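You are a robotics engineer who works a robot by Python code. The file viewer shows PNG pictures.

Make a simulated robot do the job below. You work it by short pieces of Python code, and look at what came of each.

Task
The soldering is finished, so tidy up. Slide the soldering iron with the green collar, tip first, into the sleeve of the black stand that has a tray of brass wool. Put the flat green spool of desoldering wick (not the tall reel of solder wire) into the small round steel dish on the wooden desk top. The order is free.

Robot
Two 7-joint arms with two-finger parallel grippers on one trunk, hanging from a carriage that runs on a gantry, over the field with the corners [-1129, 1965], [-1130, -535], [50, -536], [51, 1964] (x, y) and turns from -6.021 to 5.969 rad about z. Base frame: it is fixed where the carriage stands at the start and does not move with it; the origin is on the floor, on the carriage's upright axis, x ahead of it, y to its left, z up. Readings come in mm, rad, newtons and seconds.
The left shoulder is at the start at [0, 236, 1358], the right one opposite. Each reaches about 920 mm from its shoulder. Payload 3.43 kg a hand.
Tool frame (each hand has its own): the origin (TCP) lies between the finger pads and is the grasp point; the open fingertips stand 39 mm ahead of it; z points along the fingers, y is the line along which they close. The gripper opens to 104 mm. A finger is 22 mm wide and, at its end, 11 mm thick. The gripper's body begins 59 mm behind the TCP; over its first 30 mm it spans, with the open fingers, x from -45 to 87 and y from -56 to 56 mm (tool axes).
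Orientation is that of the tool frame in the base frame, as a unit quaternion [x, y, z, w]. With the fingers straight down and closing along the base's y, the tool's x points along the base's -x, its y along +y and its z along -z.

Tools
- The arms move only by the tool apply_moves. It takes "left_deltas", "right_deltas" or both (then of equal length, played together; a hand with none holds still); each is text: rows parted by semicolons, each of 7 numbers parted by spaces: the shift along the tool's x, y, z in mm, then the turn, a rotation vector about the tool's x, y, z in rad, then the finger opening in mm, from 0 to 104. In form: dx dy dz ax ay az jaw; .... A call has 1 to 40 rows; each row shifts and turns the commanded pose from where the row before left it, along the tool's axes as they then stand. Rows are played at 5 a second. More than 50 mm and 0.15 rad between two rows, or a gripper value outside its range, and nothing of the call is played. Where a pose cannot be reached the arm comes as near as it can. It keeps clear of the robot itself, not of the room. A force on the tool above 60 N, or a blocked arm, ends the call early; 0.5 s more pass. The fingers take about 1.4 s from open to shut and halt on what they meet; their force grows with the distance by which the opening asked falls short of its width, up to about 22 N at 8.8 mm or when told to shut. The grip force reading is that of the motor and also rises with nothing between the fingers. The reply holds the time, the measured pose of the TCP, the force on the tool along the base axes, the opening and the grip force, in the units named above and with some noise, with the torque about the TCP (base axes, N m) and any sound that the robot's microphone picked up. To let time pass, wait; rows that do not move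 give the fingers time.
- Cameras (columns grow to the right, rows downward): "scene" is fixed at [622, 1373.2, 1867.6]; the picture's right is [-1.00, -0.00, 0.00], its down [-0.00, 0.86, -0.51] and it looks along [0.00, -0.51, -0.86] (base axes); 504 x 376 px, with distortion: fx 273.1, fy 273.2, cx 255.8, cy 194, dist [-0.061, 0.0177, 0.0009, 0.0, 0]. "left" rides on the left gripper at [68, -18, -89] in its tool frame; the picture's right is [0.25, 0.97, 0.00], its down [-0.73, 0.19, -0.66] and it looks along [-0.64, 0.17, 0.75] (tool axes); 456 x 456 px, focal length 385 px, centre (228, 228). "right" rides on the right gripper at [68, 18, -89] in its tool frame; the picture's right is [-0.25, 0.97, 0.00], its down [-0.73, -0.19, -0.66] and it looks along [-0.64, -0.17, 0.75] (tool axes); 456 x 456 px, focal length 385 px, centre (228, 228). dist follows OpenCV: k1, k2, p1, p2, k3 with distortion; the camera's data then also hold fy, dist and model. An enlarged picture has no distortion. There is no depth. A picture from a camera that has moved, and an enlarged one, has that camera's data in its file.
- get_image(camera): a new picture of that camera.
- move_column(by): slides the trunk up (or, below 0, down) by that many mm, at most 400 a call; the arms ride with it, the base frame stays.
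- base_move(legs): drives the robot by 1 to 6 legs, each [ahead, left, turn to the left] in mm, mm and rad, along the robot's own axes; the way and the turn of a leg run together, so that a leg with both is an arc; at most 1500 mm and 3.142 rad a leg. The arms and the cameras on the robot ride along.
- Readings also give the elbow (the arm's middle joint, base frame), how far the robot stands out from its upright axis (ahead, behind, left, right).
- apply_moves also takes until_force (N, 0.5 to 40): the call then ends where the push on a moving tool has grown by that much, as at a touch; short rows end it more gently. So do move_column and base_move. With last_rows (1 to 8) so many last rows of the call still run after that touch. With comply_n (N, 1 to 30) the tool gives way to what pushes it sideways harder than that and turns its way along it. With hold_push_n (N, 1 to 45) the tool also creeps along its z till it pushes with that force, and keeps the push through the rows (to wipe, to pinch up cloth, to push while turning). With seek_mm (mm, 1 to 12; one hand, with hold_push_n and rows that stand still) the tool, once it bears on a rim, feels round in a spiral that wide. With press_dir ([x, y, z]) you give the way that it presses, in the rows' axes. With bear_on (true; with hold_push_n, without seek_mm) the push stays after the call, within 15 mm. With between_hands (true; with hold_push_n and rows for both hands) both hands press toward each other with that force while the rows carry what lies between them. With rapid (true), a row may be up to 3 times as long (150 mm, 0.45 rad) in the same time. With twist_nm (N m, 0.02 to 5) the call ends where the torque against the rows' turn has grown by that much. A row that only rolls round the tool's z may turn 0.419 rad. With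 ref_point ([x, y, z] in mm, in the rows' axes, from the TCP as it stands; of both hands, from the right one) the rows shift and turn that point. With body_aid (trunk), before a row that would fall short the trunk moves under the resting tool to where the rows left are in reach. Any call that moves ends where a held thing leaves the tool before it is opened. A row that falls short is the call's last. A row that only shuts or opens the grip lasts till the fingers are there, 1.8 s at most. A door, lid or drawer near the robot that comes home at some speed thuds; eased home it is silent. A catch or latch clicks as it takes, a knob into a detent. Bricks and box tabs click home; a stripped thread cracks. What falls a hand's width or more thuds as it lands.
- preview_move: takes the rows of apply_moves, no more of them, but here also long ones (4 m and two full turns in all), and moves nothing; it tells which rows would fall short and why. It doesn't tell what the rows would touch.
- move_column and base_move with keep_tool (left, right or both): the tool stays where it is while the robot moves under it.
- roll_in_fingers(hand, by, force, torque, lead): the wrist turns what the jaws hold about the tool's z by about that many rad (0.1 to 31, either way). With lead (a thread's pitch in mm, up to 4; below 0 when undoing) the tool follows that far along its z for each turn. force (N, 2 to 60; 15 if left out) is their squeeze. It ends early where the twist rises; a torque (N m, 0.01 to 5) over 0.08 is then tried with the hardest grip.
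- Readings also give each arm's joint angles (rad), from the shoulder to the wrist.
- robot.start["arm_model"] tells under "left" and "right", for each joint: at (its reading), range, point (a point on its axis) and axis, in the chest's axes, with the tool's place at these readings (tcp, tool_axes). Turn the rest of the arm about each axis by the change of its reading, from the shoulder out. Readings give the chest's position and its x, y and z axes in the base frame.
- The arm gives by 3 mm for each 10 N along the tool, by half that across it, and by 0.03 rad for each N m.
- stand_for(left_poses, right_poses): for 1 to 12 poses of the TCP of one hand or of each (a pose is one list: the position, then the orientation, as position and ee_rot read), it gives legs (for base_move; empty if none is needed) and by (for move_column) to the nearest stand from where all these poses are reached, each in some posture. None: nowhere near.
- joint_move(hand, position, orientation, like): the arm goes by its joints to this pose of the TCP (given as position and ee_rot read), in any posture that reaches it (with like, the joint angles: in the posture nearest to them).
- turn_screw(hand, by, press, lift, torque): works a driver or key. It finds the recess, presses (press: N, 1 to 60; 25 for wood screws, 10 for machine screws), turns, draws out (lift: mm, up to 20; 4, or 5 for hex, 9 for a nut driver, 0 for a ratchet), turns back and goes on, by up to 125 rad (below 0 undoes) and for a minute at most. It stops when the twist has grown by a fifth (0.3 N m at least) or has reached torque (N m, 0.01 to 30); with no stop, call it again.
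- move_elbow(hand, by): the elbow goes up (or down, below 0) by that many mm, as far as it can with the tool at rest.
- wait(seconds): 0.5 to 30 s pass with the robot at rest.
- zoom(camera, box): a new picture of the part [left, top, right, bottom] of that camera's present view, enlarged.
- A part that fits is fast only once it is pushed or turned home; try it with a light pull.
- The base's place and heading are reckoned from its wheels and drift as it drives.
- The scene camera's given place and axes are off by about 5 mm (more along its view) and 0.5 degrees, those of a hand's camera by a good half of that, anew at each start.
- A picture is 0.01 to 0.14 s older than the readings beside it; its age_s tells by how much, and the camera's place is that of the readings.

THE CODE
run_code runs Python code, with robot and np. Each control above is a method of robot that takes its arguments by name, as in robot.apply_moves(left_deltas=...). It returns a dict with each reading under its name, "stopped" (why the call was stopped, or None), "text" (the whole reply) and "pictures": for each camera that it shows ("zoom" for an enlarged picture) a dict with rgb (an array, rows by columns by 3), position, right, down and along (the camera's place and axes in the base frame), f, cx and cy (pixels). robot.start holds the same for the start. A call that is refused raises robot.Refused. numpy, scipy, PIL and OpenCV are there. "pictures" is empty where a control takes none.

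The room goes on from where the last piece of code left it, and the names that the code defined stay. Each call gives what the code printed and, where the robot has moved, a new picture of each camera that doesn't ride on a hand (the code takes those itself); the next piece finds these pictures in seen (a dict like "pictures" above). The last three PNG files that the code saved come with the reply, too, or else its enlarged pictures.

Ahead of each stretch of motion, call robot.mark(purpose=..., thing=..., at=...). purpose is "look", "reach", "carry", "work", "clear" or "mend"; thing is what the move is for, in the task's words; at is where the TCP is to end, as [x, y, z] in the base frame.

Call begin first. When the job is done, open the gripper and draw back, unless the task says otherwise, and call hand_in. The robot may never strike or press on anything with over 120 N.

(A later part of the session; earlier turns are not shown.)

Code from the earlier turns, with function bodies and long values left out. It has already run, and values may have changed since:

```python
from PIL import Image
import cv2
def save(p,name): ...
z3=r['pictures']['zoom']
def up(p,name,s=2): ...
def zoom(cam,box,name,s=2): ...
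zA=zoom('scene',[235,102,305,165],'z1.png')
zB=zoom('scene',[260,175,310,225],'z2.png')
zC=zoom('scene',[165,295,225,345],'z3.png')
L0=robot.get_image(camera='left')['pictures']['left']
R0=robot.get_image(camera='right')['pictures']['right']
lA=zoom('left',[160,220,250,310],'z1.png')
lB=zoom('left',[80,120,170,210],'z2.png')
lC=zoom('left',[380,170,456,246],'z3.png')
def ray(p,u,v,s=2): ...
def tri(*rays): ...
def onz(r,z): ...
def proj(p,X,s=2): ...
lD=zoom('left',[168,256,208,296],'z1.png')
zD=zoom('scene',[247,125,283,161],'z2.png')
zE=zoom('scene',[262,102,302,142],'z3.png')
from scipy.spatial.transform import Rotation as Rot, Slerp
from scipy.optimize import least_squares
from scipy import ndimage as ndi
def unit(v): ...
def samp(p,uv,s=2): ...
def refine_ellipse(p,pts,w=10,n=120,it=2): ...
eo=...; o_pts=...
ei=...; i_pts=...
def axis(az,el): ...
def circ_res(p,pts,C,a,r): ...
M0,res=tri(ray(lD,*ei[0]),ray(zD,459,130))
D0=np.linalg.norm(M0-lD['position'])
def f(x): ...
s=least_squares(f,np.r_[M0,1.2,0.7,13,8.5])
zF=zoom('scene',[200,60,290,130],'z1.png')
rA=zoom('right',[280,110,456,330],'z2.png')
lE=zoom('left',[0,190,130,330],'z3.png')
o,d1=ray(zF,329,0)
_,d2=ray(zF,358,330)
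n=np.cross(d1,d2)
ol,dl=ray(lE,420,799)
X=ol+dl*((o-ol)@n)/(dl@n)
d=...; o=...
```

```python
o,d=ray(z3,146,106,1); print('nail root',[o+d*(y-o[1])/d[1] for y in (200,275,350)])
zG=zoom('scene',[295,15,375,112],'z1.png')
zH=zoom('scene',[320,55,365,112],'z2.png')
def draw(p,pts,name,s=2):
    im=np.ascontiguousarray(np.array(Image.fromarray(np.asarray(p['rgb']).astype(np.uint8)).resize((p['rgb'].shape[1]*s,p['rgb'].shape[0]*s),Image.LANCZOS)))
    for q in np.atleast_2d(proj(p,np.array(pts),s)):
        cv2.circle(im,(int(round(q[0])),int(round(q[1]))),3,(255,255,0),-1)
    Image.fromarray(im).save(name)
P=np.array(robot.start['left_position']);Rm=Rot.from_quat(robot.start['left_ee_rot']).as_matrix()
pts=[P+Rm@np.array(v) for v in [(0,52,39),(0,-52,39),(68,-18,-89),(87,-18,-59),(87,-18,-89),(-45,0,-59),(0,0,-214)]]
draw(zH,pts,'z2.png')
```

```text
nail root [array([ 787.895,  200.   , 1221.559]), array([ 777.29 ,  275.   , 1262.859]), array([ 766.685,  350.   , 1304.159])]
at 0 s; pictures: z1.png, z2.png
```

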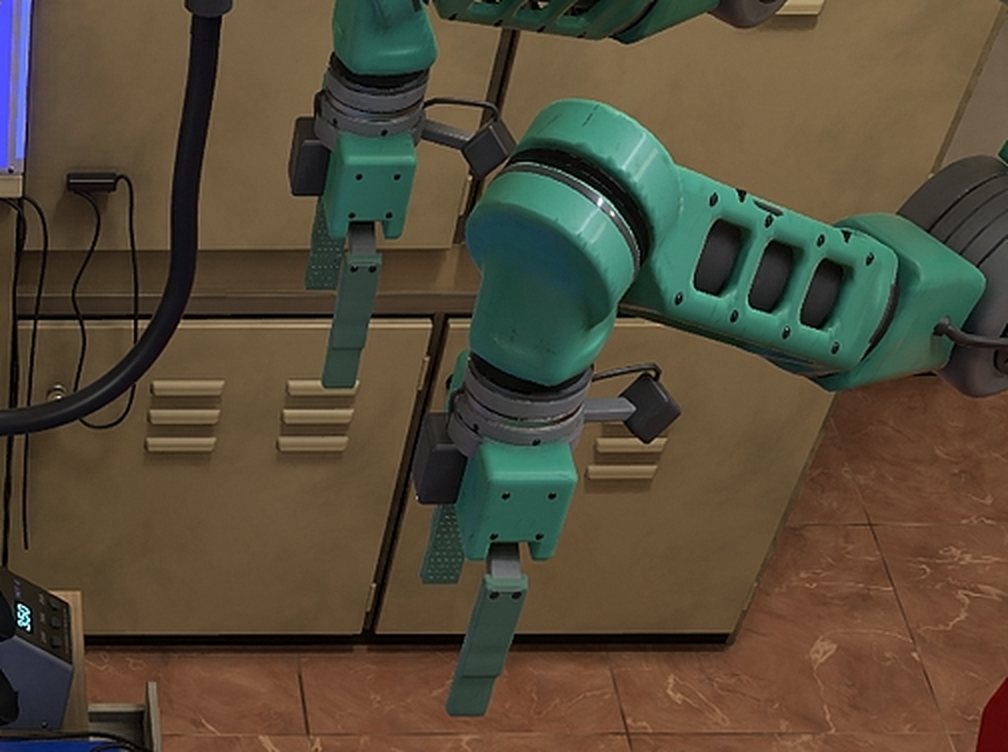

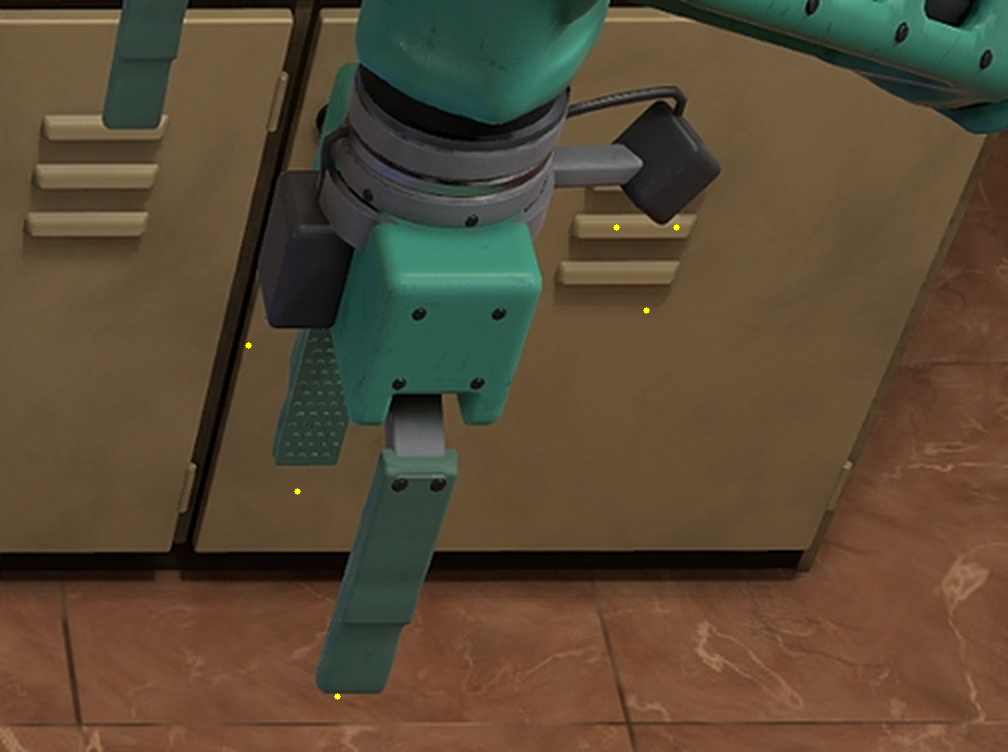

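```python
S=dict(robot.start)
def upd(r):
    global S
    S.update({k:v for k,v in r.items() if k!='pictures'}); return r
def pose(h='left',r=None):
    r=S if r is None else r
    return np.array(r[h+'_position'],float),Rot.from_quat(r[h+'_ee_rot'])
def frame(x,z):
    z=unit(z);x=unit(x-(x@z)*z);return Rot.from_matrix(np.c_[x,np.cross(z,x),z])
def rows_from(p0,R0_,Ps,Rs,Js):
    out=[];p=p0;R=R0_
    for P,Q,j in zip(Ps,Rs,Js):
        d=R.inv().apply(P-p); w=(R.inv()*Q).as_rotvec()
        out.append('%.3f %.3f %.3f %.5f %.5f %.5f %.1f'%(*d,*w,j)); p=P;R=Q
    return '; '.join(out)
def bez(C,t):
    C=[np.asarray(c,float) for c in C]
    while len(C)>1: C=[(1-t)*a+t*b for a,b in zip(C[:-1],C[1:])]
    return C[0]
def ease(n,k=0.25):
    t=(np.arange(n)+0.5)/n; v=np.minimum(1,np.minimum(t,1-t)/k+0.1); return np.cumsum(v)/v.sum()
def path(p0,R0_,ctrl,R1,j0,j1,n,rspan=(0,1),jspan=(0,1)):
    C=[p0]+list(ctrl); tt=np.linspace(0,1,300); B=np.array([bez(C,t) for t in tt]); L=np.r_[0,np.cumsum(np.linalg.norm(np.diff(B,axis=0),axis=1))]+tt*1e-6
    w=(R0_.inv()*R1).as_rotvec(); Ps=[];Rs=[];Js=[]
    for s in ease(n):
        Ps.append(bez(C,np.interp(s*L[-1],L,tt)))
        Rs.append(R0_*Rot.from_rotvec(w*np.clip((s-rspan[0])/(rspan[1]-rspan[0]),0,1)))
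        Js.append(j0+(j1-j0)*np.clip((s-jspan[0])/(jspan[1]-jspan[0]),0,1))
    return Ps,Rs,Js
AM=robot.start['arm_model']
def fk(h,q,chest=None):
    m=AM[h]; R=np.eye(3);t=np.zeros(3);pts=[]
    for i in range(7):
        p=np.array(m['point'][i]);a=unit(m['axis'][i]); pts.append(R@p+t)
        Ri=Rot.from_rotvec(a*(q[i]-m['at'][i])).as_matrix(); t=R@(p-Ri@p)+t; R=R@Ri
    c=np.array(S['chest position']) if chest is None else np.asarray(chest,float)
    return R@np.array(m['tcp'])+t+c, Rot.from_matrix(R@np.array(m['tool_axes']).T), np.array(pts)+c
def ik(h,P,Q,q0,chest=None):
    lo,hi=np.array(AM[h]['range']).T; q0=np.clip(q0,lo+1e-3,hi-1e-3)
    def f(q):
        p,R,_=fk(h,q,chest); return np.r_[p-P,300*(R.inv()*Q).as_rotvec(),1.0*(q-q0)]
    s=least_squares(f,q0,bounds=(lo,hi)); return s.x,np.linalg.norm(s.fun[:6])
UP=np.array([0,0,1.])
th=np.radians(15); dI=axis(np.radians(81.4),0)
Rpick=frame(-dI, dI*np.sin(th)-UP*np.cos(th))
G=np.array([496,287,770])-32*dI
Ppick=G-Rpick.apply([0,0,35])
aS=axis(np.radians(70),np.radians(45)); nS=axis(np.radians(70),np.radians(-45)); lS=axis(np.radians(160),0)
def Rins(phi):
    m=np.cos(phi)*nS+np.sin(phi)*lS
    return frame(-aS, aS*np.sin(th)-m*np.cos(th))
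p0,Q0=pose()
for ph in (35,45,55):
    Ri=Rins(np.radians(ph)); M=np.array([585,430.6,868])
    Pa=M-aS*120-Ri.apply([0,0,35]); Pb=M-aS*35-Ri.apply([0,0,35])
    Ps=[Ppick+[0,0,90],Ppick,Ppick+[0,0,90],Pa,Pb];Rs=[Rpick,Rpick,Rpick,Ri,Ri]
    print(ph,robot.preview_move(left_deltas=rows_from(p0,Q0,Ps,Rs,[40]*5))['text'])
    q=np.array(S['left_joint angles'])
    for P,Q in zip(Ps,Rs):
        q,e=ik('left',P,Q,q); print(P,q,round(e,1),fk('left',q)[2][5])
```

```text
35 every row is in reach
[489.86  246.403 893.807] [-0.095 -0.238  1.053  0.813  0.384 -1.97   2.148] 0.0 [ 481.615  191.44  1100.986]
[489.86  246.403 803.807] [-0.095 -0.122  0.849  0.702  0.255 -1.704  2.074] 0.0 [ 481.621  191.432 1010.982]
[489.86  246.403 893.807] [-0.095 -0.239  1.057  0.809  0.383 -1.968  2.148] 0.0 [ 481.625  191.432 1100.978]
[542.264 369.879 978.84 ] [ 0.498 -0.064  1.012  0.737  1.343 -1.912  1.707] 0.0 [ 458.263  486.352 1138.175]
[562.82  426.358 918.736] [ 0.569  0.25   0.719  0.537  1.294 -1.791  1.477] 0.0 [ 478.812  542.832 1078.071]
45 every row is in reach
[489.86  246.403 893.807] [-0.095 -0.238  1.053  0.813  0.384 -1.97   2.148] 0.0 [ 481.615  191.44  1100.986]
[489.86  246.403 803.807] [-0.095 -0.122  0.849  0.702  0.255 -1.704  2.074] 0.0 [ 481.621  191.432 1010.982]
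[489.86  246.403 893.807] [-0.095 -0.239  1.057  0.809  0.383 -1.968  2.148] 0.0 [ 481.625  191.432 1100.978]
[537.105 368.906 976.162] [ 0.522 -0.213  1.007  0.892  1.337 -1.729  1.645] 0.0 [ 421.492  479.426 1119.09 ]
[557.662 425.385 916.058] [ 0.595  0.082  0.766  0.667  1.332 -1.645  1.431] 0.0 [ 442.04   535.905 1058.984]
55 every row is in reach
[489.86  246.403 893.807] [-0.095 -0.238  1.053  0.813  0.384 -1.97   2.148] 0.0 [ 481.615  191.44  1100.986]
[489.86  246.403 803.807] [-0.095 -0.122  0.849  0.702  0.255 -1.704  2.074] 0.0 [ 481.621  191.432 1010.982]
[489.86  246.403 893.807] [-0.095 -0.239  1.057  0.809  0.383 -1.968  2.148] 0.0 [ 481.625  191.432 1100.978]
[532.454 367.202 972.97 ] [ 0.535 -0.337  0.971  1.034  1.335 -1.528  1.568] 0.0 [ 388.331  467.289 1096.344]
[553.011 423.681 912.866] [ 0.612 -0.052  0.766  0.792  1.373 -1.479  1.365] 0.0 [ 408.88   523.766 1036.236]
at 0 s; pictures: scene
```

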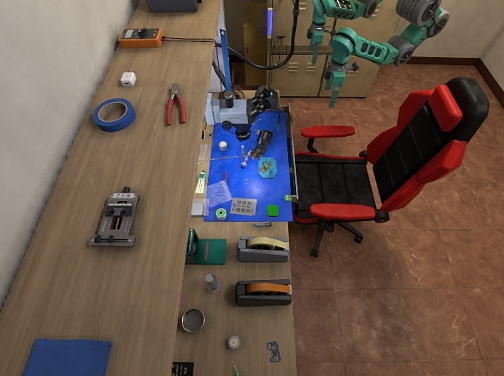

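```python
def go(ctrl,R1,j1,n,h='left',j0=None,start=None,rspan=(0,1),jspan=(0,1),**kw):
    p0,Q0=pose(h) if start is None else start
    if j0 is None: j0=j1
    Ps,Rs,Js=path(p0,Q0,ctrl,R1,j0,j1,n,rspan,jspan)
    r=upd(robot.apply_moves(**{h+'_deltas':rows_from(p0,Q0,Ps,Rs,Js)},**kw))
    p,Q=pose(h)
    print('stopped',r['stopped'],'t',r['t'],'pos',p,'err',p-Ps[-1],'rot err',(R1.inv()*Q).as_rotvec(),'F',r[h+'_wrist_force'],'T',r[h+'_ft_torque'],'w',r[h+'_gripper_width'],r[h+'_grip_force'],r[h+'_joint angles'])
    return r
robot.mark(purpose='reach',thing='soldering iron with the green collar',at=list(map(float,Ppick)))
Ph=Ppick+[0,0,80]
r=go([Ph+[0,10,130],Ph],Rpick,40,18,j0=104,rspan=(0,0.92))
print(r['text']); print(r['pictures'].keys())
r1=robot.get_image(camera='left'); L1=r1['pictures']['left']; up(L1,'l.png'); print(r1.keys())
pose1=pose()
```

```text
stopped None t 4.4 pos [489.  245.8 884.5] err [-0.86  -0.603  0.693] rot err [ 0.002  0.003 -0.006] F [0.0, -0.5, 0.7] T [0.0, 0.01, -0.04] w 39.6 0.1 [-0.091, -0.243, 1.077, 0.766, 0.365, -1.927, 2.135]
t: 4.4
left_position: [489.0, 245.8, 884.5]
left_ee_rot: [-0.649, 0.75, 0.083, 0.099]
left_wrist_force: [0.0, -0.5, 0.7]
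left_ft_torque: [0.0, 0.01, -0.04]
left_gripper_width: 39.6
left_grip_force: 0.1
left_joint angles: [-0.091, -0.243, 1.077, 0.766, 0.365, -1.927, 2.135]
left_elbow: [104.2, 228.2, 1118.7]
right_position: [327.0, 37.6, 1046.4]
right_ee_rot: [0.0, 1.0, 0.0, 0.0]
right_wrist_force: [0.1, -0.1, -0.1]
right_ft_torque: [0.02, 0.0, 0.03]
right_gripper_width: 104.1
right_grip_force: 0.1
right_joint angles: [-0.696, -0.604, 1.562, 0.983, 1.004, -2.525, 1.7]
right_elbow: [46.6, -195.8, 1159.3]
left joints allow a turn about the tool's z of: [5.061, -0.873]
trunk travel left (down, up): [-369.0, 271.0]
robot x, y, heading: [-0.5, 2.3, -0.002]
stands out: [547.0, 160.0, 313.0, 381.0]
chest position: [-0.4, -0.4, 1355.9]
chest axes: [[1.0, 0.0, 0.0], [0.0, 1.0, 0.0], [0.0, 0.0, 1.0]]
dict_keys([])
dict_keys(['stopped', 'text', 'taken', 'pictures'])
at 4 s; pictures: scene, l.png
```

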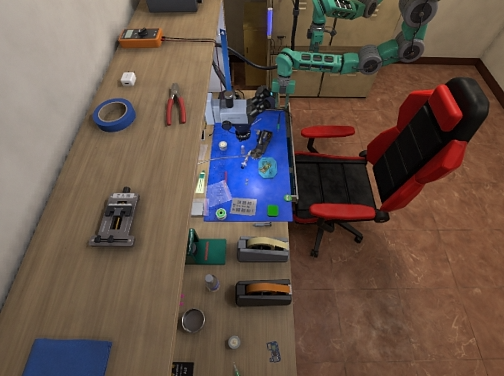

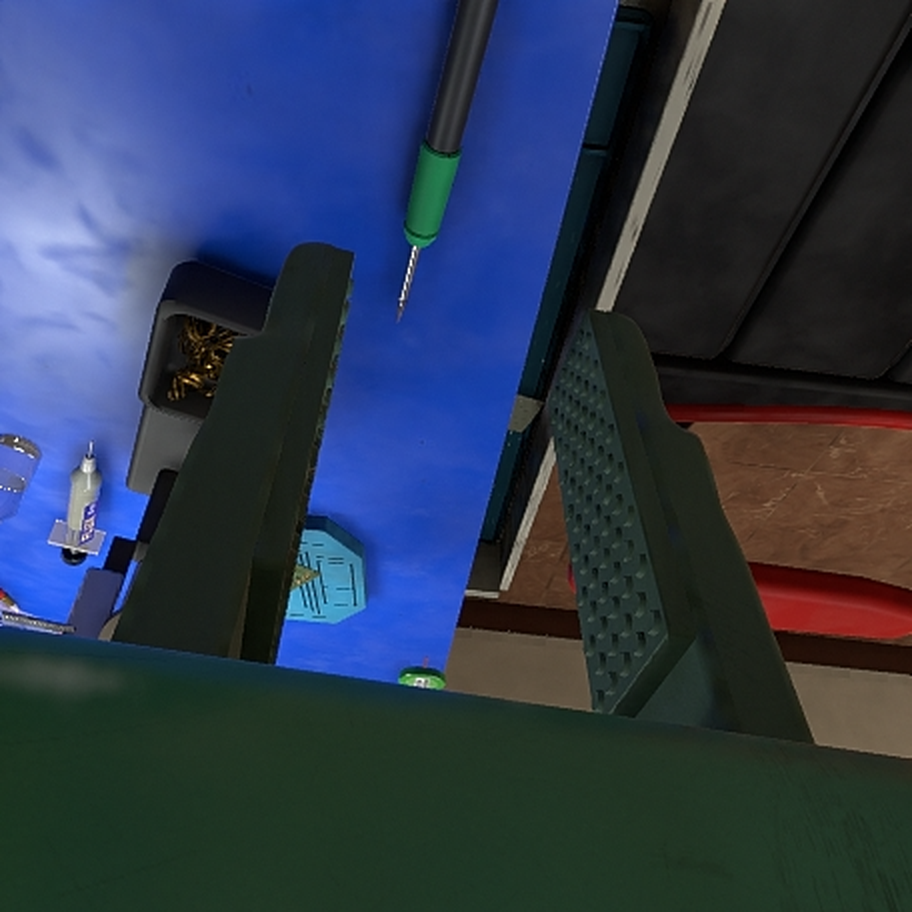

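```python
mA=zoom('left',[165,65,265,165],'z1.png')
mB=zoom('left',[0,190,130,320],'z2.png')
mC=zoom('left',[135,240,265,370],'z3.png')
print(r1['taken'])
```

```text
at 4 s; pictures: z1.png, z2.png, z3.png
```

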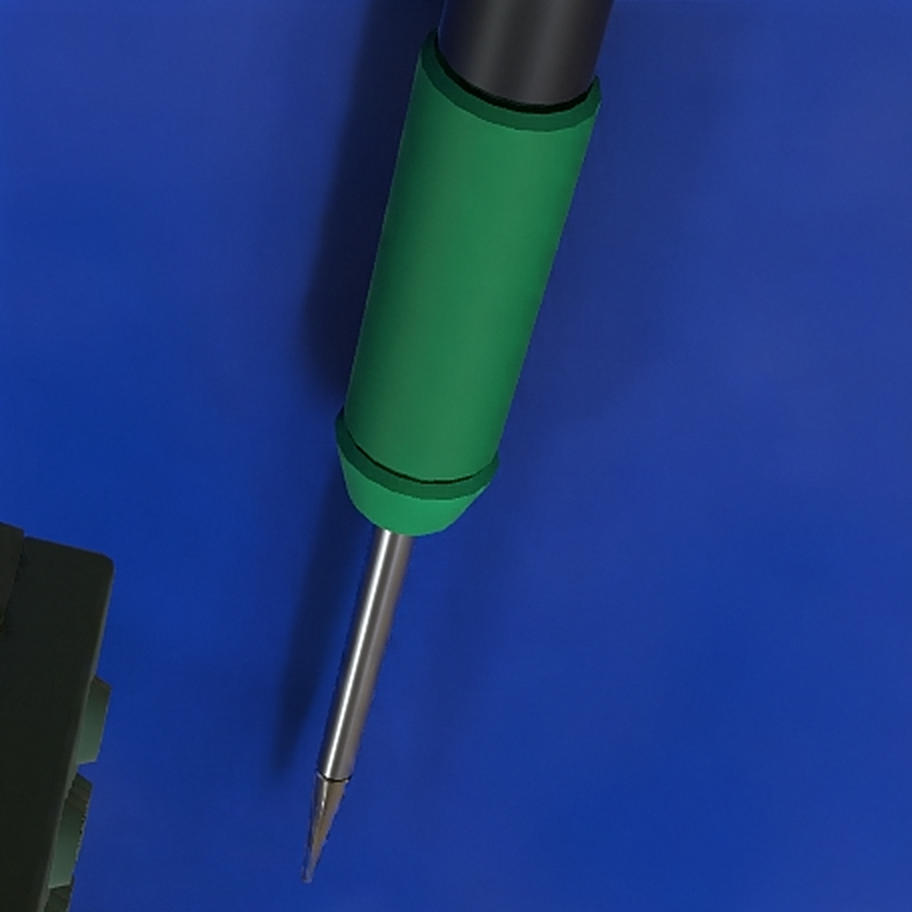

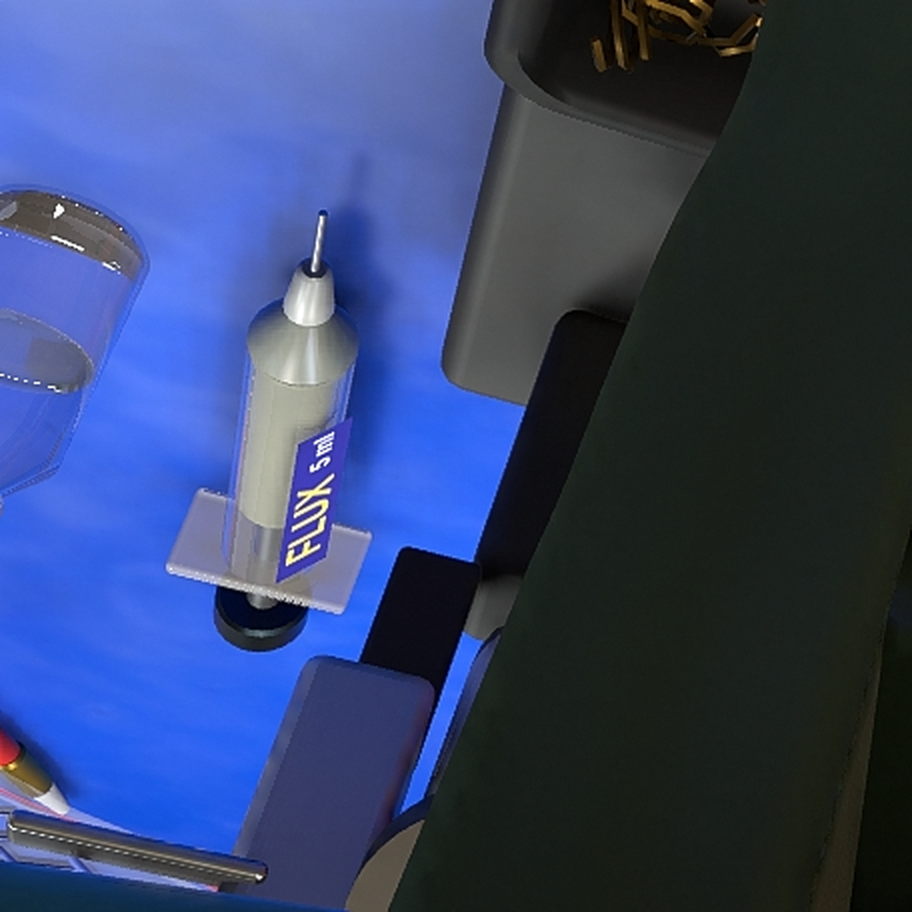

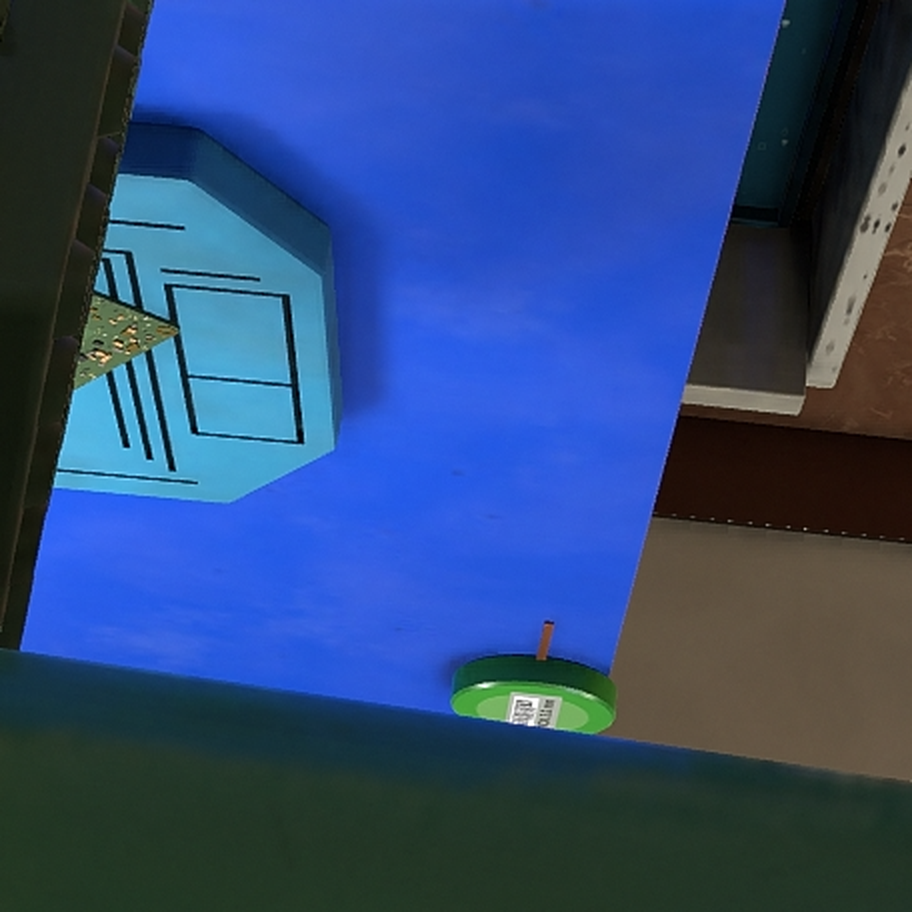

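```python
zI=zoom('scene',[262,85,312,140],'z1.png')
mD=zoom('left',[140,100,330,230],'z2.png')
zJ=zoom('scene',[232,140,285,185],'z3.png')
```

```text
at 4 s; pictures: z1.png, z2.png, z3.png
```

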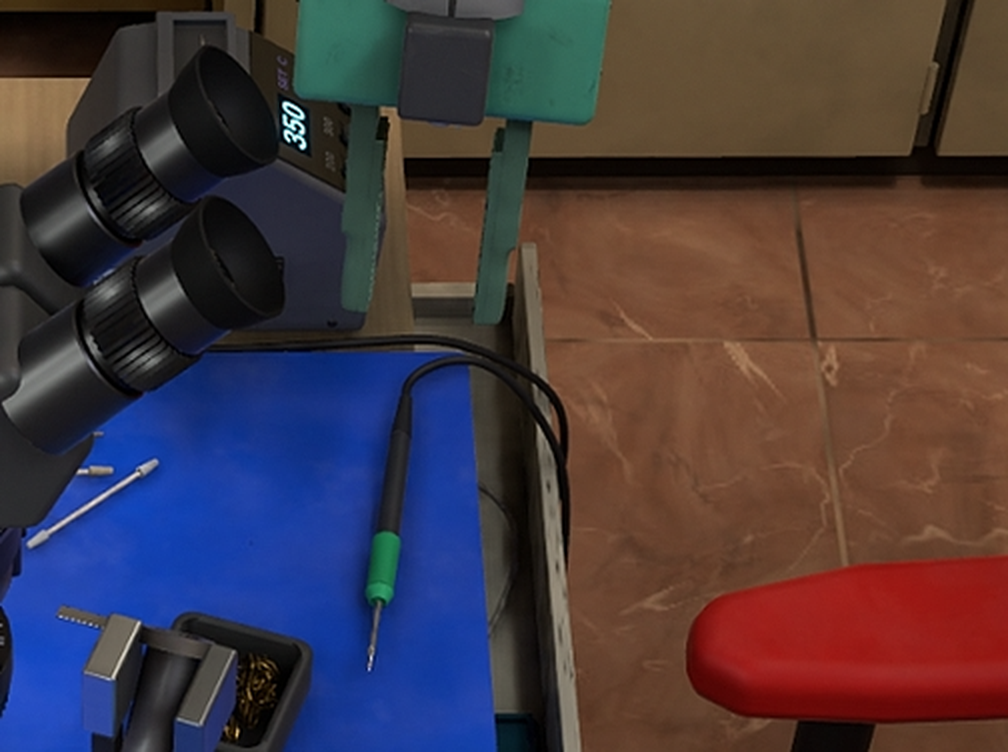

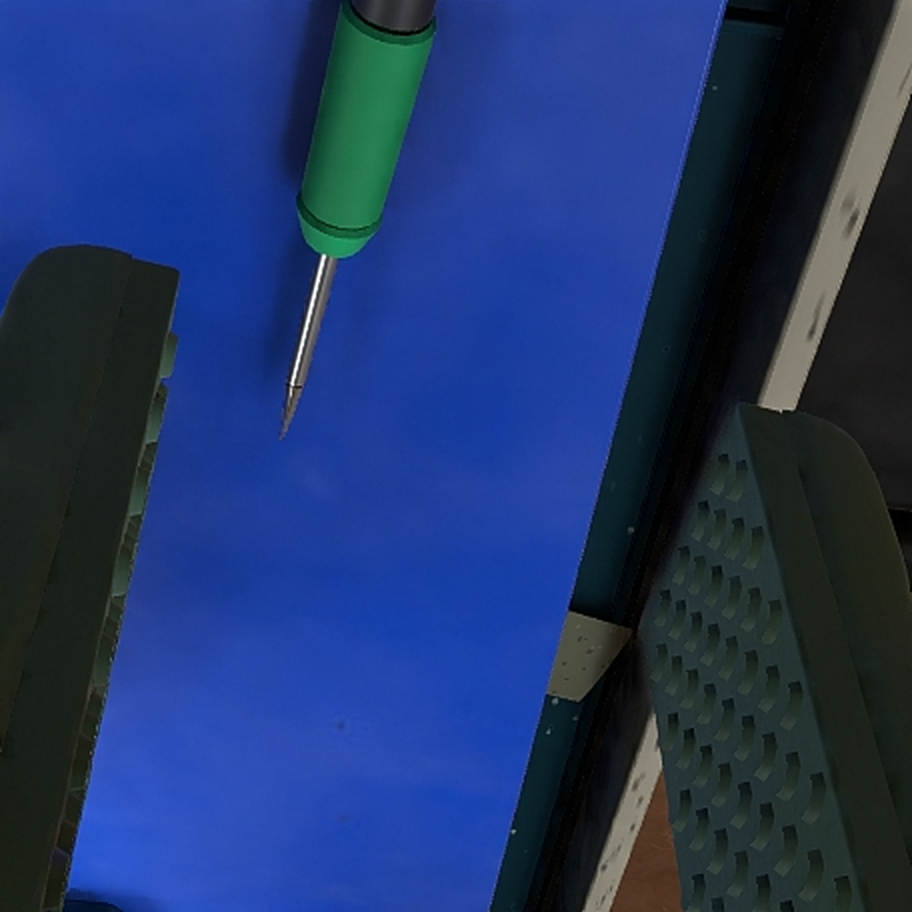

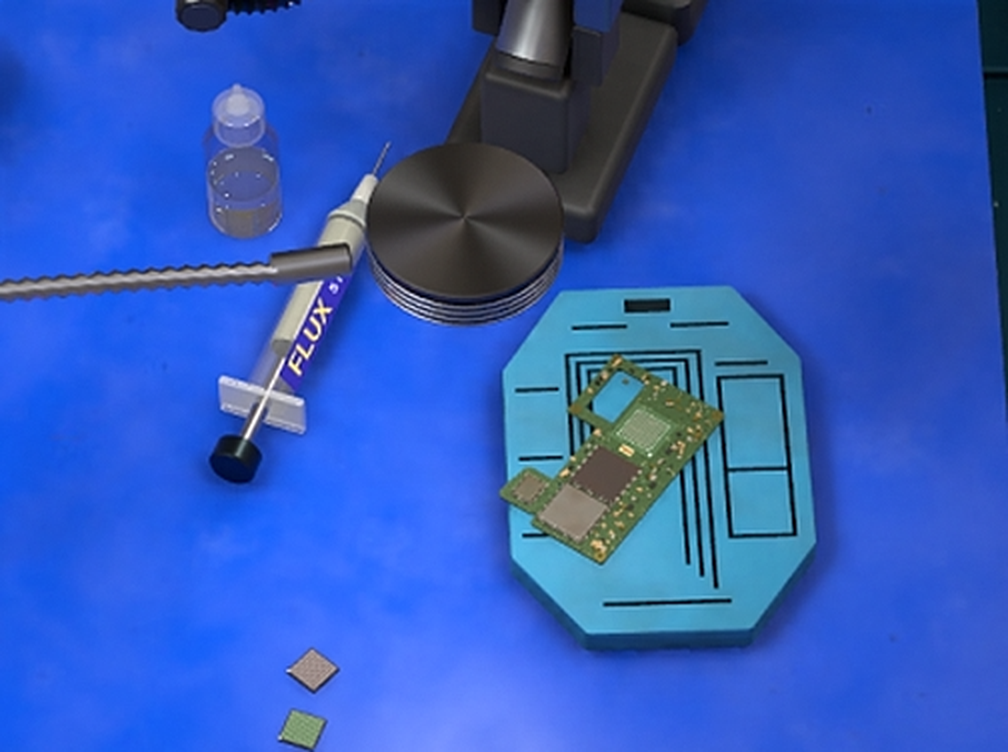

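```python
def crop(p,box,name,k=8):
    l,t,r_,b=box
    im=Image.fromarray(np.asarray(p['rgb']).astype(np.uint8)).crop(box).resize(((r_-l)*k//2,(b-t)*k//2),Image.BICUBIC)
    q=dict(p); q['rgb']=np.array(im); q['f']=p['f']*k/2; q['cx']=(p['cx']-l)*k/2; q['cy']=(p['cy']-t)*k/2
    up(q,name); return q
lF=crop(L0,(220,190,345,300),'z1.png')
lG=crop(L0,(30,70,130,170),'z2.png')
lH=crop(L0,(330,120,430,220),'z3.png')
P1,Q1=pose1
for uv,y in [((180,269),-19.8),((738,403),19.8),((637,631),19.8)]:
    o,d=ray(mD,*uv); o=Q1.inv().apply(o-P1); d=Q1.inv().apply(d); print(o,o+d*(39-o[2])/d[2])
for p in (L1,mA,mB,mC,mD): print(p['position'],p['along'],p['right'])
```

```text
[ 68.449 -19.795 -88.816] [  2.678 -21.363  39.   ]
[ 68.449 -19.795 -88.816] [ 2.505 23.059 39.   ]
[ 68.449 -19.795 -88.816] [-20.827  22.705  39.   ]
[495.5 155.  952.9] [-0.045  0.824 -0.565] [-0.992 -0.102 -0.069]
[495.5 155.  952.9] [-0.045  0.824 -0.565] [-0.992 -0.102 -0.069]
[495.5 155.  952.9] [-0.045  0.824 -0.565] [-0.992 -0.102 -0.069]
[495.5 155.  952.9] [-0.045  0.824 -0.565] [-0.992 -0.102 -0.069]
[495.5 155.  952.9] [-0.045  0.824 -0.565] [-0.992 -0.102 -0.069]
at 4 s; pictures: z1.png, z2.png, z3.png
```

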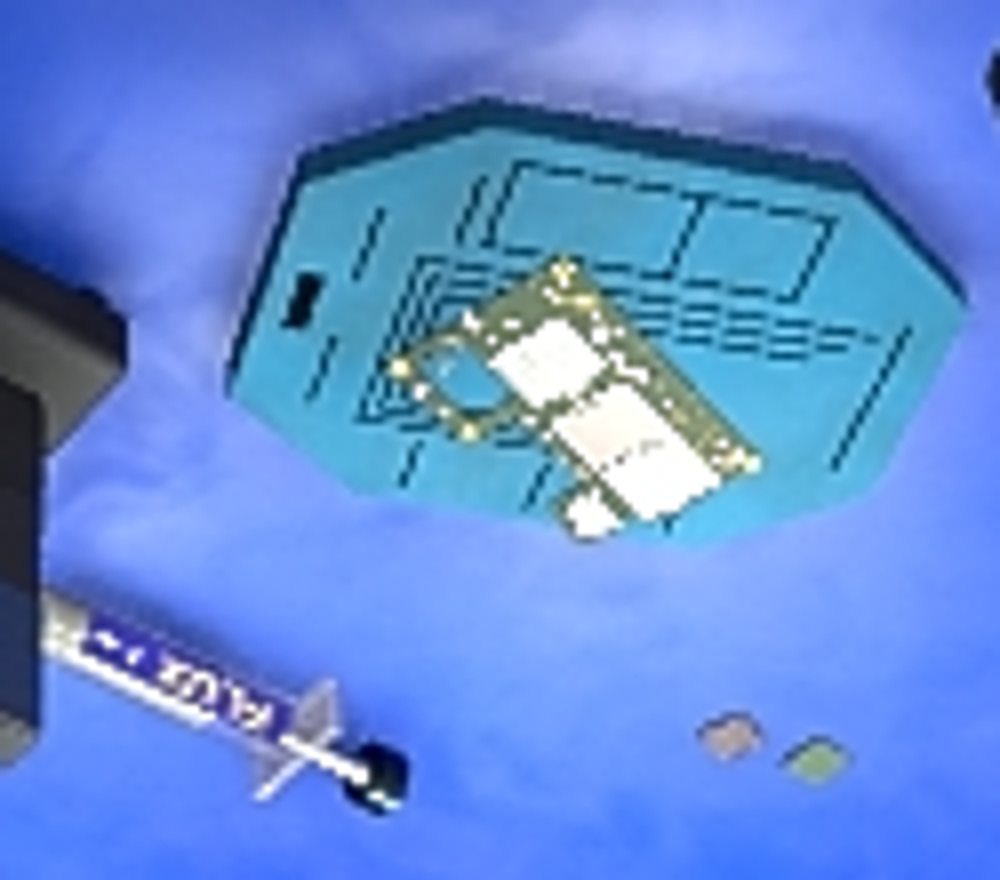

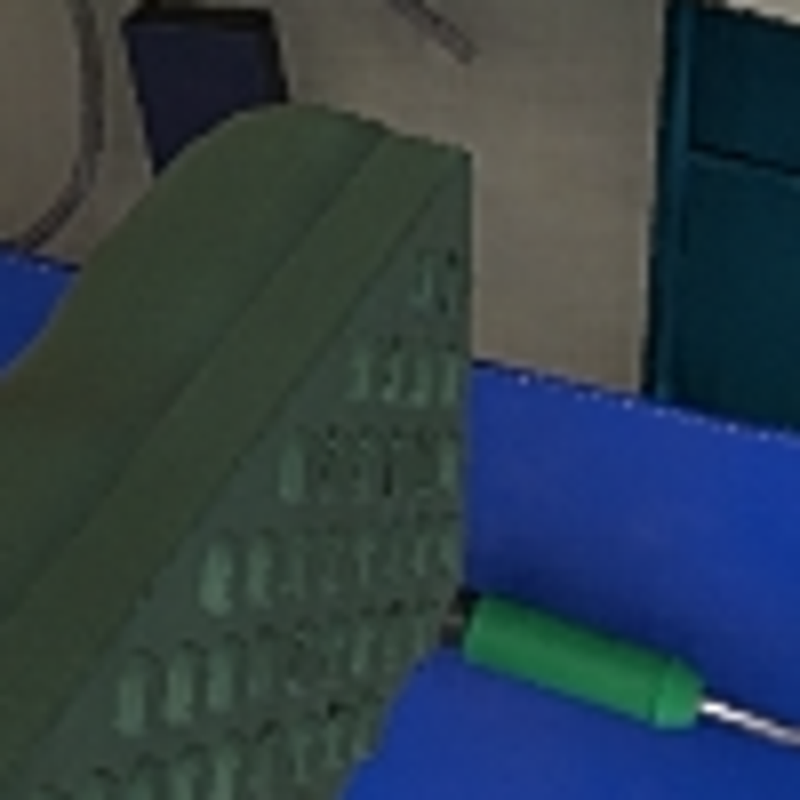

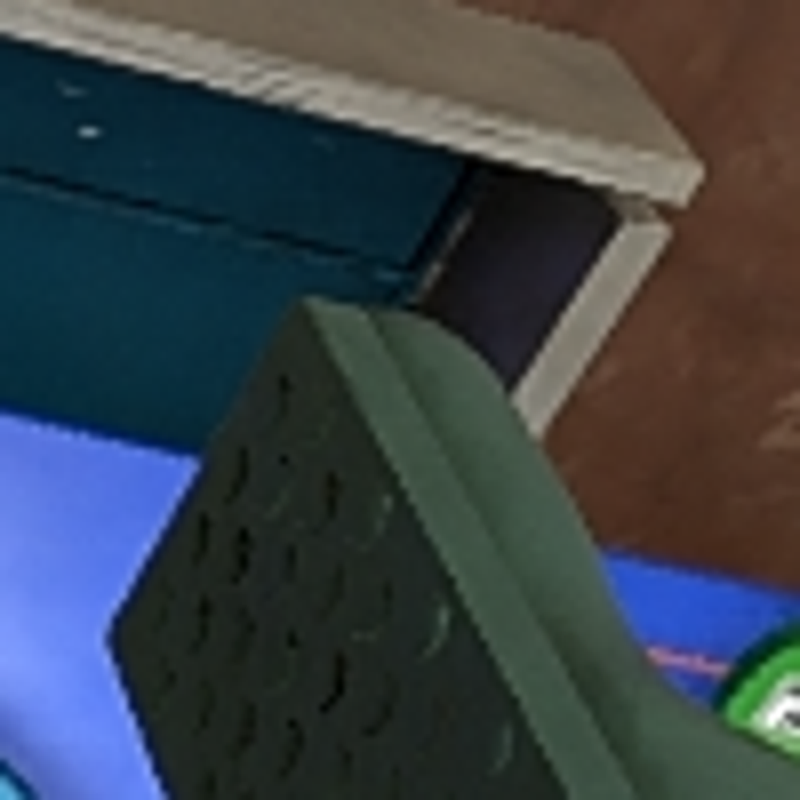

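```python
pv=robot.preview_move(left_deltas='0 0 0 0 0 0 40'); print({k:v for k,v in pv.items() if k!='pictures'})
pose0=pose('left',robot.start)
def camR(p): 
    return Rot.from_matrix(np.c_[p['right'],p['down'],p['along']])
for p,(P,Q) in ((L0,pose0),(L1,pose1),(L1,(Ph,Rpick))):
    print(Q.inv().apply(p['position']-P),(Q.inv()*camR(p)).as_matrix().T.ravel())
for p,uv in [(lG,(472,150)),(lH,(302,298)),(lH,(107,640))]:
    o,d=ray(p,*uv);P,Q=pose0; o=Q.inv().apply(o-P); d=Q.inv().apply(d); print([o+d*(z-o[2])/d[2] for z in (39,26)])
```

```text
{'stopped': None, 'text': 'every row is in reach', 'every row is in reach': ''}
[ 67.7 -17.5 -89.4] [ 0.254  0.967 -0.001 -0.728  0.191 -0.658 -0.637  0.167  0.753]
[ 68.449 -19.795 -88.816] [ 0.252  0.968  0.    -0.728  0.19  -0.658 -0.637  0.166  0.753]
[ 68.599 -19.244 -89.911] [ 0.258  0.966  0.002 -0.729  0.196 -0.656 -0.634  0.168  0.755]
[array([  7.506, -50.045,  39.   ]), array([ 13.6 , -46.75,  26.  ])]
[array([ 7.365, 53.589, 39.   ]), array([13.474, 46.392, 26.   ])]
[array([-13.708,  53.648,  39.   ]), array([-5.465, 46.444, 26.   ])]
at 4 s; pictures: scene
```

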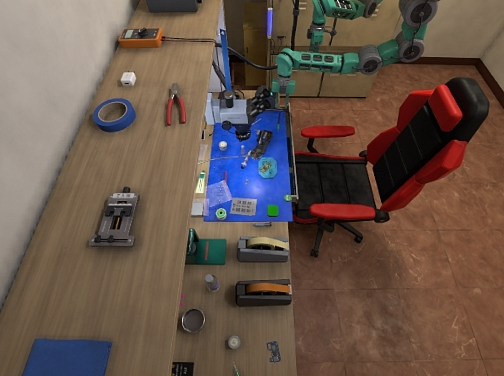

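```python
R1_=robot.get_image(camera='right')['pictures']['right']; print(R1_['position'],R0['position'],R1_['along'],R0['along'])
MNT_R=pose0[1].inv()*camR(L0); MNT_P=np.array([68,-18,-89.])
SC_R=camR(zA); SC_P=np.array(zA['position'])
poses={0:pose0,1:pose1}
def nrm(p,u,v,s=2): return np.array([(u/s-p['cx'])/p['f'],(v/s-p['cy'])/p['f']])
OBS=[]
def ob(name,view,p,u,v,sig=1.5): OBS.append((name,view,nrm(p,u,v),max(sig/2/p['f'],2.5e-4)))
ob('tip','s',zE,413,602,2);ob('tip',0,lB,679,489);ob('tip',1,mA,306,883)
ob('neck',0,lB,584,457);ob('neck',1,mA,334,772,2)
ob('flare',0,lB,337,369,3);ob('flare',1,mA,417,446,3);ob('flare','s',zE,428,491,3)
ob('cb',0,lB,94,286,3);ob('cb',1,mA,512,60,4)
ob('s1','s',zB,527,304);ob('s1',0,lC,523,485);ob('s1',1,mC,513,693)
ob('s2','s',zB,563,305);ob('s2',0,lC,580,410);ob('s2',1,mC,562,698)
ob('s3','s',zB,566,378);ob('s3',0,lC,780,458)
ob('s4','s',zB,529,377);ob('s4',0,lC,722,532)
ob('wick','s',zB,538,240);ob('wick',1,mC,549,622)
ob('bottle','s',zD,38,420,3);ob('bottle',0,lA,488,840,3)
ob('ck1','s',zD,549,158,3);ob('ck1',0,lA,397,508,3)
ob('ck2','s',zD,497,270,3);ob('ck2',0,lA,657,628,3)
ob('ck3','s',zD,402,112,3);ob('ck3',0,lA,241,687,3)
ob('tab1',0,lD,250,716,4);ob('tab1',1,mB,260,877,3)
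ob('lamp','s',zJ,464,218);ob('lamp',0,L0,640,706)
ob('needle','s',zJ,389,143);ob('needle',1,mB,323,212)
ob('f1','s',zJ,720,378);ob('f1',0,lF,488,245,4);ob('f1',1,mC,169,286)
ob('f2','s',zJ,783,376);ob('f2',0,lF,518,162,4);ob('f2',1,mC,287,295)
ob('f3','s',zJ,795,534);ob('f3',0,lF,835,220,4);ob('f3',1,mC,301,442)
ob('f4','s',zJ,731,537);ob('f4',0,lF,794,299,4);ob('f4',1,mC,195,433)
ob('chip1','s',zJ,313,668);ob('chip1',0,lF,730,737,3)
ob('chip2','s',zJ,302,729);ob('chip2',0,lF,817,762,3)
ob('dr','s',zB,704,358,2);ob('dr',0,lH,706,170,4);ob('dr',1,mC,833,388,2)
ob('spot','s',zE,250,425,2);ob('spot',0,lB,57,615,3);ob('spot',1,L1,249,90,1.5)
ob('lab','s',zJ,296,391,2);ob('lab',1,mB,325,560,3)
# finger corners: (view, cam, sign x, sign y, opening key)
FO=[]
def fo(view,cam,p,u,v,sx,sy,sig=2): FO.append((view,cam,nrm(p,u,v),max(sig/2/p['f'],5e-4),sx,sy))
fo(0,0,lG,472,150,1,-1,4);fo(0,0,lH,302,298,1,1,4);fo(0,0,lH,107,640,-1,1,4)
fo(1,1,mD,180,269,1,-1);fo(1,1,mD,738,403,1,1);fo(1,1,mD,637,631,-1,1)
fo(0,'s',zH,276,464,-1,-1,4);fo(0,'s',zH,336,464,1,-1,4)
fo(1,'s',zI,367,313,-1,-1,3);fo(1,'s',zI,473,322,-1,1,3)
W={0:104.3,1:39.6}
LEVEL=[['s1','s2','s3','s4'],['f1','f2','f3','f4'],['ck1','ck2','ck3']]
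EXTRA=lambda X,t: [(X['chip1'][2]-1-X['spot'][2])/0.7,(X['chip2'][2]-1-X['spot'][2])/0.7]
def BA(verbose=True):
    names=sorted({o[0] for o in OBS}); views=sorted(poses); 
    def unpack(x):
        t=dict(sc=x[:6],m=x[6:12],hw=x[12],dw=x[13],z=dict(zip(views,x[14:14+len(views)]))); k=14+len(views)
        t['pe']={v:x[k+6*i:k+6*i+6] for i,v in enumerate(views)}; k+=6*len(views)
        X={n:x[k+3*i:k+3*i+3] for i,n in enumerate(names)}
        cams={'s':(SC_P+t['sc'][:3],(Rot.from_rotvec(t['sc'][3:]/1000)*SC_R).as_matrix())}; tools={}
        for v in views:
            P,Q=poses[v];P=P+t['pe'][v][:3];Q=Q*Rot.from_rotvec(t['pe'][v][3:]/1000); tools[v]=(P,Q)
            cams[v]=(P+Q.apply(MNT_P+t['m'][:3]),(Q*Rot.from_rotvec(t['m'][3:]/1000)*MNT_R).as_matrix())
        return t,X,cams,tools
    def f(x):
        t,X,cams,tools=unpack(x); r=[]
        for n,v,xy,sg in OBS:
            c=(X[n]-cams[v][0])@cams[v][1]; r+=list((c[:2]/c[2]-xy)/sg)
        for v,cm,xy,sg,sx,sy in FO:
            Pt=tools[v][0]+tools[v][1].apply([sx*t['hw'],sy*(W[v]/2+t['dw']),t['z'][v]])
            c=(Pt-cams[cm][0])@cams[cm][1]; r+=list((c[:2]/c[2]-xy)/sg)
        r+=list(t['sc'][:3]/5)+list(t['sc'][3:]/8)+list(t['m'][:3]/2.5)+list(t['m'][3:]/5)+[(t['hw']-10.7)/0.7,t['dw']/0.7]
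        for v in views: r+=list(t['pe'][v][:3]/0.4)+list(t['pe'][v][3:]/1.5)+[(t['z'][v]-(39 if v==0 else 28))/(1 if v==0 else 30)]
        return np.array(r+EXTRA(X,t))
    x=np.r_[np.zeros(12),11,0,[30]*len(views),np.zeros(6*len(views)+3*len(names))]
    t,X,cams,_=unpack(x)
    for n in names: X[n][:]=tri(*[(cams[v][0],unit(cams[v][1]@np.r_[xy,1])) for nn,v,xy,sg in OBS if nn==n])[0]
    s=least_squares(f,x,loss='soft_l1',f_scale=2); t,X,cams,tools=unpack(s.x)
    sd=np.sqrt(np.diag(np.linalg.inv(s.jac.T@s.jac))); ts,Xs,_,_=unpack(sd)
    if verbose:
        print(t); print('sd',ts['m'],ts['z']); 
        for n in names: print(n,X[n],Xs[n],[ (v,np.round(s.fun[2*i:2*i+2],1).tolist()) for i,(nn,v,_,_) in enumerate(OBS) if nn==n])
        print(np.round(s.fun[2*len(OBS):2*len(OBS)+2*len(FO)],1))
    return t,X,cams
T,X,cams=BA()
```

```text
[ 258.8   54.2 1135.5] [ 258.8   54.2 1135.5] [ 0.636 -0.166 -0.753] [ 0.636 -0.166 -0.753]
{'sc': array([-3.219, -3.405, -6.983,  2.874, -4.289,  0.291]), 'm': array([ 3.6  , -0.671, -3.283,  4.904,  6.406,  2.558]), 'hw': np.float64(10.832301703402498), 'dw': np.float64(0.8096982739833021), 'z': {0: np.float64(39.434347076988786), 1: np.float64(27.62092601687176)}, 'pe': {0: array([-0.175, -0.105,  0.192, -0.343,  0.164,  0.162]), 1: array([ 0.196,  0.126, -0.153,  0.221,  0.379,  0.775])}}
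sd [0.373 0.307 1.089 1.817 1.602 1.748] {0: np.float64(0.9606132407406901), 1: np.float64(0.9990848809657539)}
bottle [689.497 475.393 812.679] [1.036 0.943 1.415] [('s', [0.1, 0.1]), (0, [-0.1, 0.1])]
cb [499.029 280.545 758.544] [0.501 0.648 1.223] [(0, [-0.2, -0.6]), (1, [-0.4, 0.2])]
chip1 [666.28  643.986 753.419] [1.038 1.183 1.332] [('s', [0.1, -0.0]), (0, [-0.0, 0.2])]
chip2 [669.108 664.869 753.333] [1.066 1.22  1.334] [('s', [0.1, -0.1]), (0, [0.1, 0.2])]
ck1 [567.882 439.254 863.267] [0.836 0.699 1.31 ] [('s', [0.1, 0.2]), (0, [-0.1, 0.1])]
ck2 [580.554 474.325 863.554] [0.871 0.753 1.31 ] [('s', [0.3, 0.4]), (0, [-0.2, 0.2])]
ck3 [602.261 426.807 865.307] [0.896 0.736 1.33 ] [('s', [0.3, 0.4]), (0, [-0.2, 0.2])]
dr [415.124 712.925 688.695] [0.987 1.231 1.422] [('s', [-0.4, 0.0]), (0, [0.0, -0.1]), (1, [0.2, 0.1])]
f1 [546.018 546.521 762.499] [0.708 0.914 1.215] [('s', [-0.5, 0.0]), (0, [-0.1, -0.0]), (1, [0.3, 0.1])]
f2 [527.13  545.558 762.277] [0.694 0.9   1.206] [('s', [-0.5, -0.2]), (0, [0.3, -0.1]), (1, [0.2, 0.0])]
f3 [525.371 603.313 762.307] [0.775 0.989 1.236] [('s', [0.1, 0.2]), (0, [-0.4, -0.1]), (1, [-0.0, 0.1])]
f4 [544.223 604.182 762.315] [0.789 1.001 1.244] [('s', [-0.1, -0.1]), (0, [0.2, 0.1]), (1, [0.0, -0.1])]
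flare [502.913 310.026 759.538] [0.483 0.642 1.177] [(0, [-0.3, 0.2]), (1, [0.1, 0.0]), ('s', [-0.0, 0.6])]
lab [672.608 550.751 762.068] [0.921 1.145 1.359] [('s', [0.1, 0.1]), (1, [-0.1, -0.0])]
lamp [621.948 609.265 916.229] [0.966 1.119 1.392] [('s', [-0.0, -0.0]), (0, [0.1, -0.1])]
neck [507.301 340.9   760.139] [0.474 0.619 1.13 ] [(0, [-0.1, -0.3]), (1, [-0.2, 0.1])]
needle [645.934 453.388 759.544] [0.737 0.917 1.262] [('s', [-0.4, -0.2]), (1, [0.2, 0.0])]
s1 [480.606 733.095 759.649] [0.939 1.179 1.296] [('s', [-0.1, -0.6]), (0, [0.3, -0.4]), (1, [-0.8, 0.0])]
s2 [469.558 733.407 759.406] [0.932 1.173 1.293] [('s', [-0.4, -0.4]), (0, [0.2, -0.0]), (1, [0.0, -0.3])]
s3 [469.872 759.629 759.448] [0.984 1.245 1.306] [('s', [0.4, 0.2]), (0, [-0.1, 0.1])]
s4 [481.029 759.5   759.683] [0.992 1.251 1.31 ] [('s', [0.8, 0.4]), (0, [-0.2, 0.2])]
spot [554.161 275.66  752.517] [0.587 0.687 1.254] [('s', [0.0, -0.1]), (0, [0.4, 0.3]), (1, [0.3, -0.6])]
tab1 [609.177 421.433 860.086] [0.652 0.695 1.145] [(0, [-0.0, 0.2]), (1, [0.2, -0.2])]
tip [508.956 353.004 760.231] [0.471 0.617 1.123] [('s', [0.1, -0.4]), (0, [0.2, -0.0]), (1, [-0.1, -0.0])]
wick [474.911 706.151 752.743] [0.928 1.198 1.308] [('s', [0.0, -0.0]), (1, [-0.0, -0.0])]
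[-0.9  0.1 -0.1 -0.6 -0.4  0.5  0.8  0.6 -0.8 -0.5  1.7 -0.  -0.2  0.3  0.2  0.2  0.3 -0.4  0.2  0.2]
at 4 s; pictures: none, as the robot has not moved
```

```python
def ztip(w): return 27.6+(w-39.6)/2*0.365
aI=unit(X['tip']-X['cb']); print(aI)
G=X['cb']-30*aI
dI=unit([aI[0],aI[1],0]); th=np.radians(7)
Rpick=frame(-dI, dI*np.sin(th)-UP*np.cos(th))
ZM=752.5
def pickP(w,clear):
    P=G-Rpick.apply([0,0,19]); c=P+Rpick.apply([11,0,ztip(w)]); return P+[0,0,ZM+clear-c[2]]
Ppick=pickP(10.5,1.0); print(G,Ppick)
robot.mark(purpose='reach',thing='soldering iron with the green collar',at=list(map(float,Ppick)))
Pc=pickP(22,7)
r=go([Pc+[0,0,30],Pc],Rpick,22,8,j0=40,rspan=(0,0.8),jspan=(0,0.6))
poses[2]=pose(); W[2]=S['left_gripper_width']
L2=robot.get_image(camera='left')['pictures']['left']; up(L2,'l.png')
nA=zoom('left',[160,110,320,320],'z1.png')
zK=zoom('scene',[262,98,302,142],'z2.png')
```

```text
[0.136 0.99  0.023]
[494.958 250.831 757.853] [494.644 248.536 776.964]
stopped None t 6.4 pos [496.5 250.5 785.4] err [1.856 1.964 0.353] rot err [-0.002 -0.004  0.   ] F [1.3, -0.1, 0.0] T [0.03, 0.01, 0.02] w 22.3 0.0 [-0.026, -0.065, 0.841, 0.607, 0.365, -1.644, 1.979]
at 6 s; pictures: scene, l.png, z1.png, z2.png
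```

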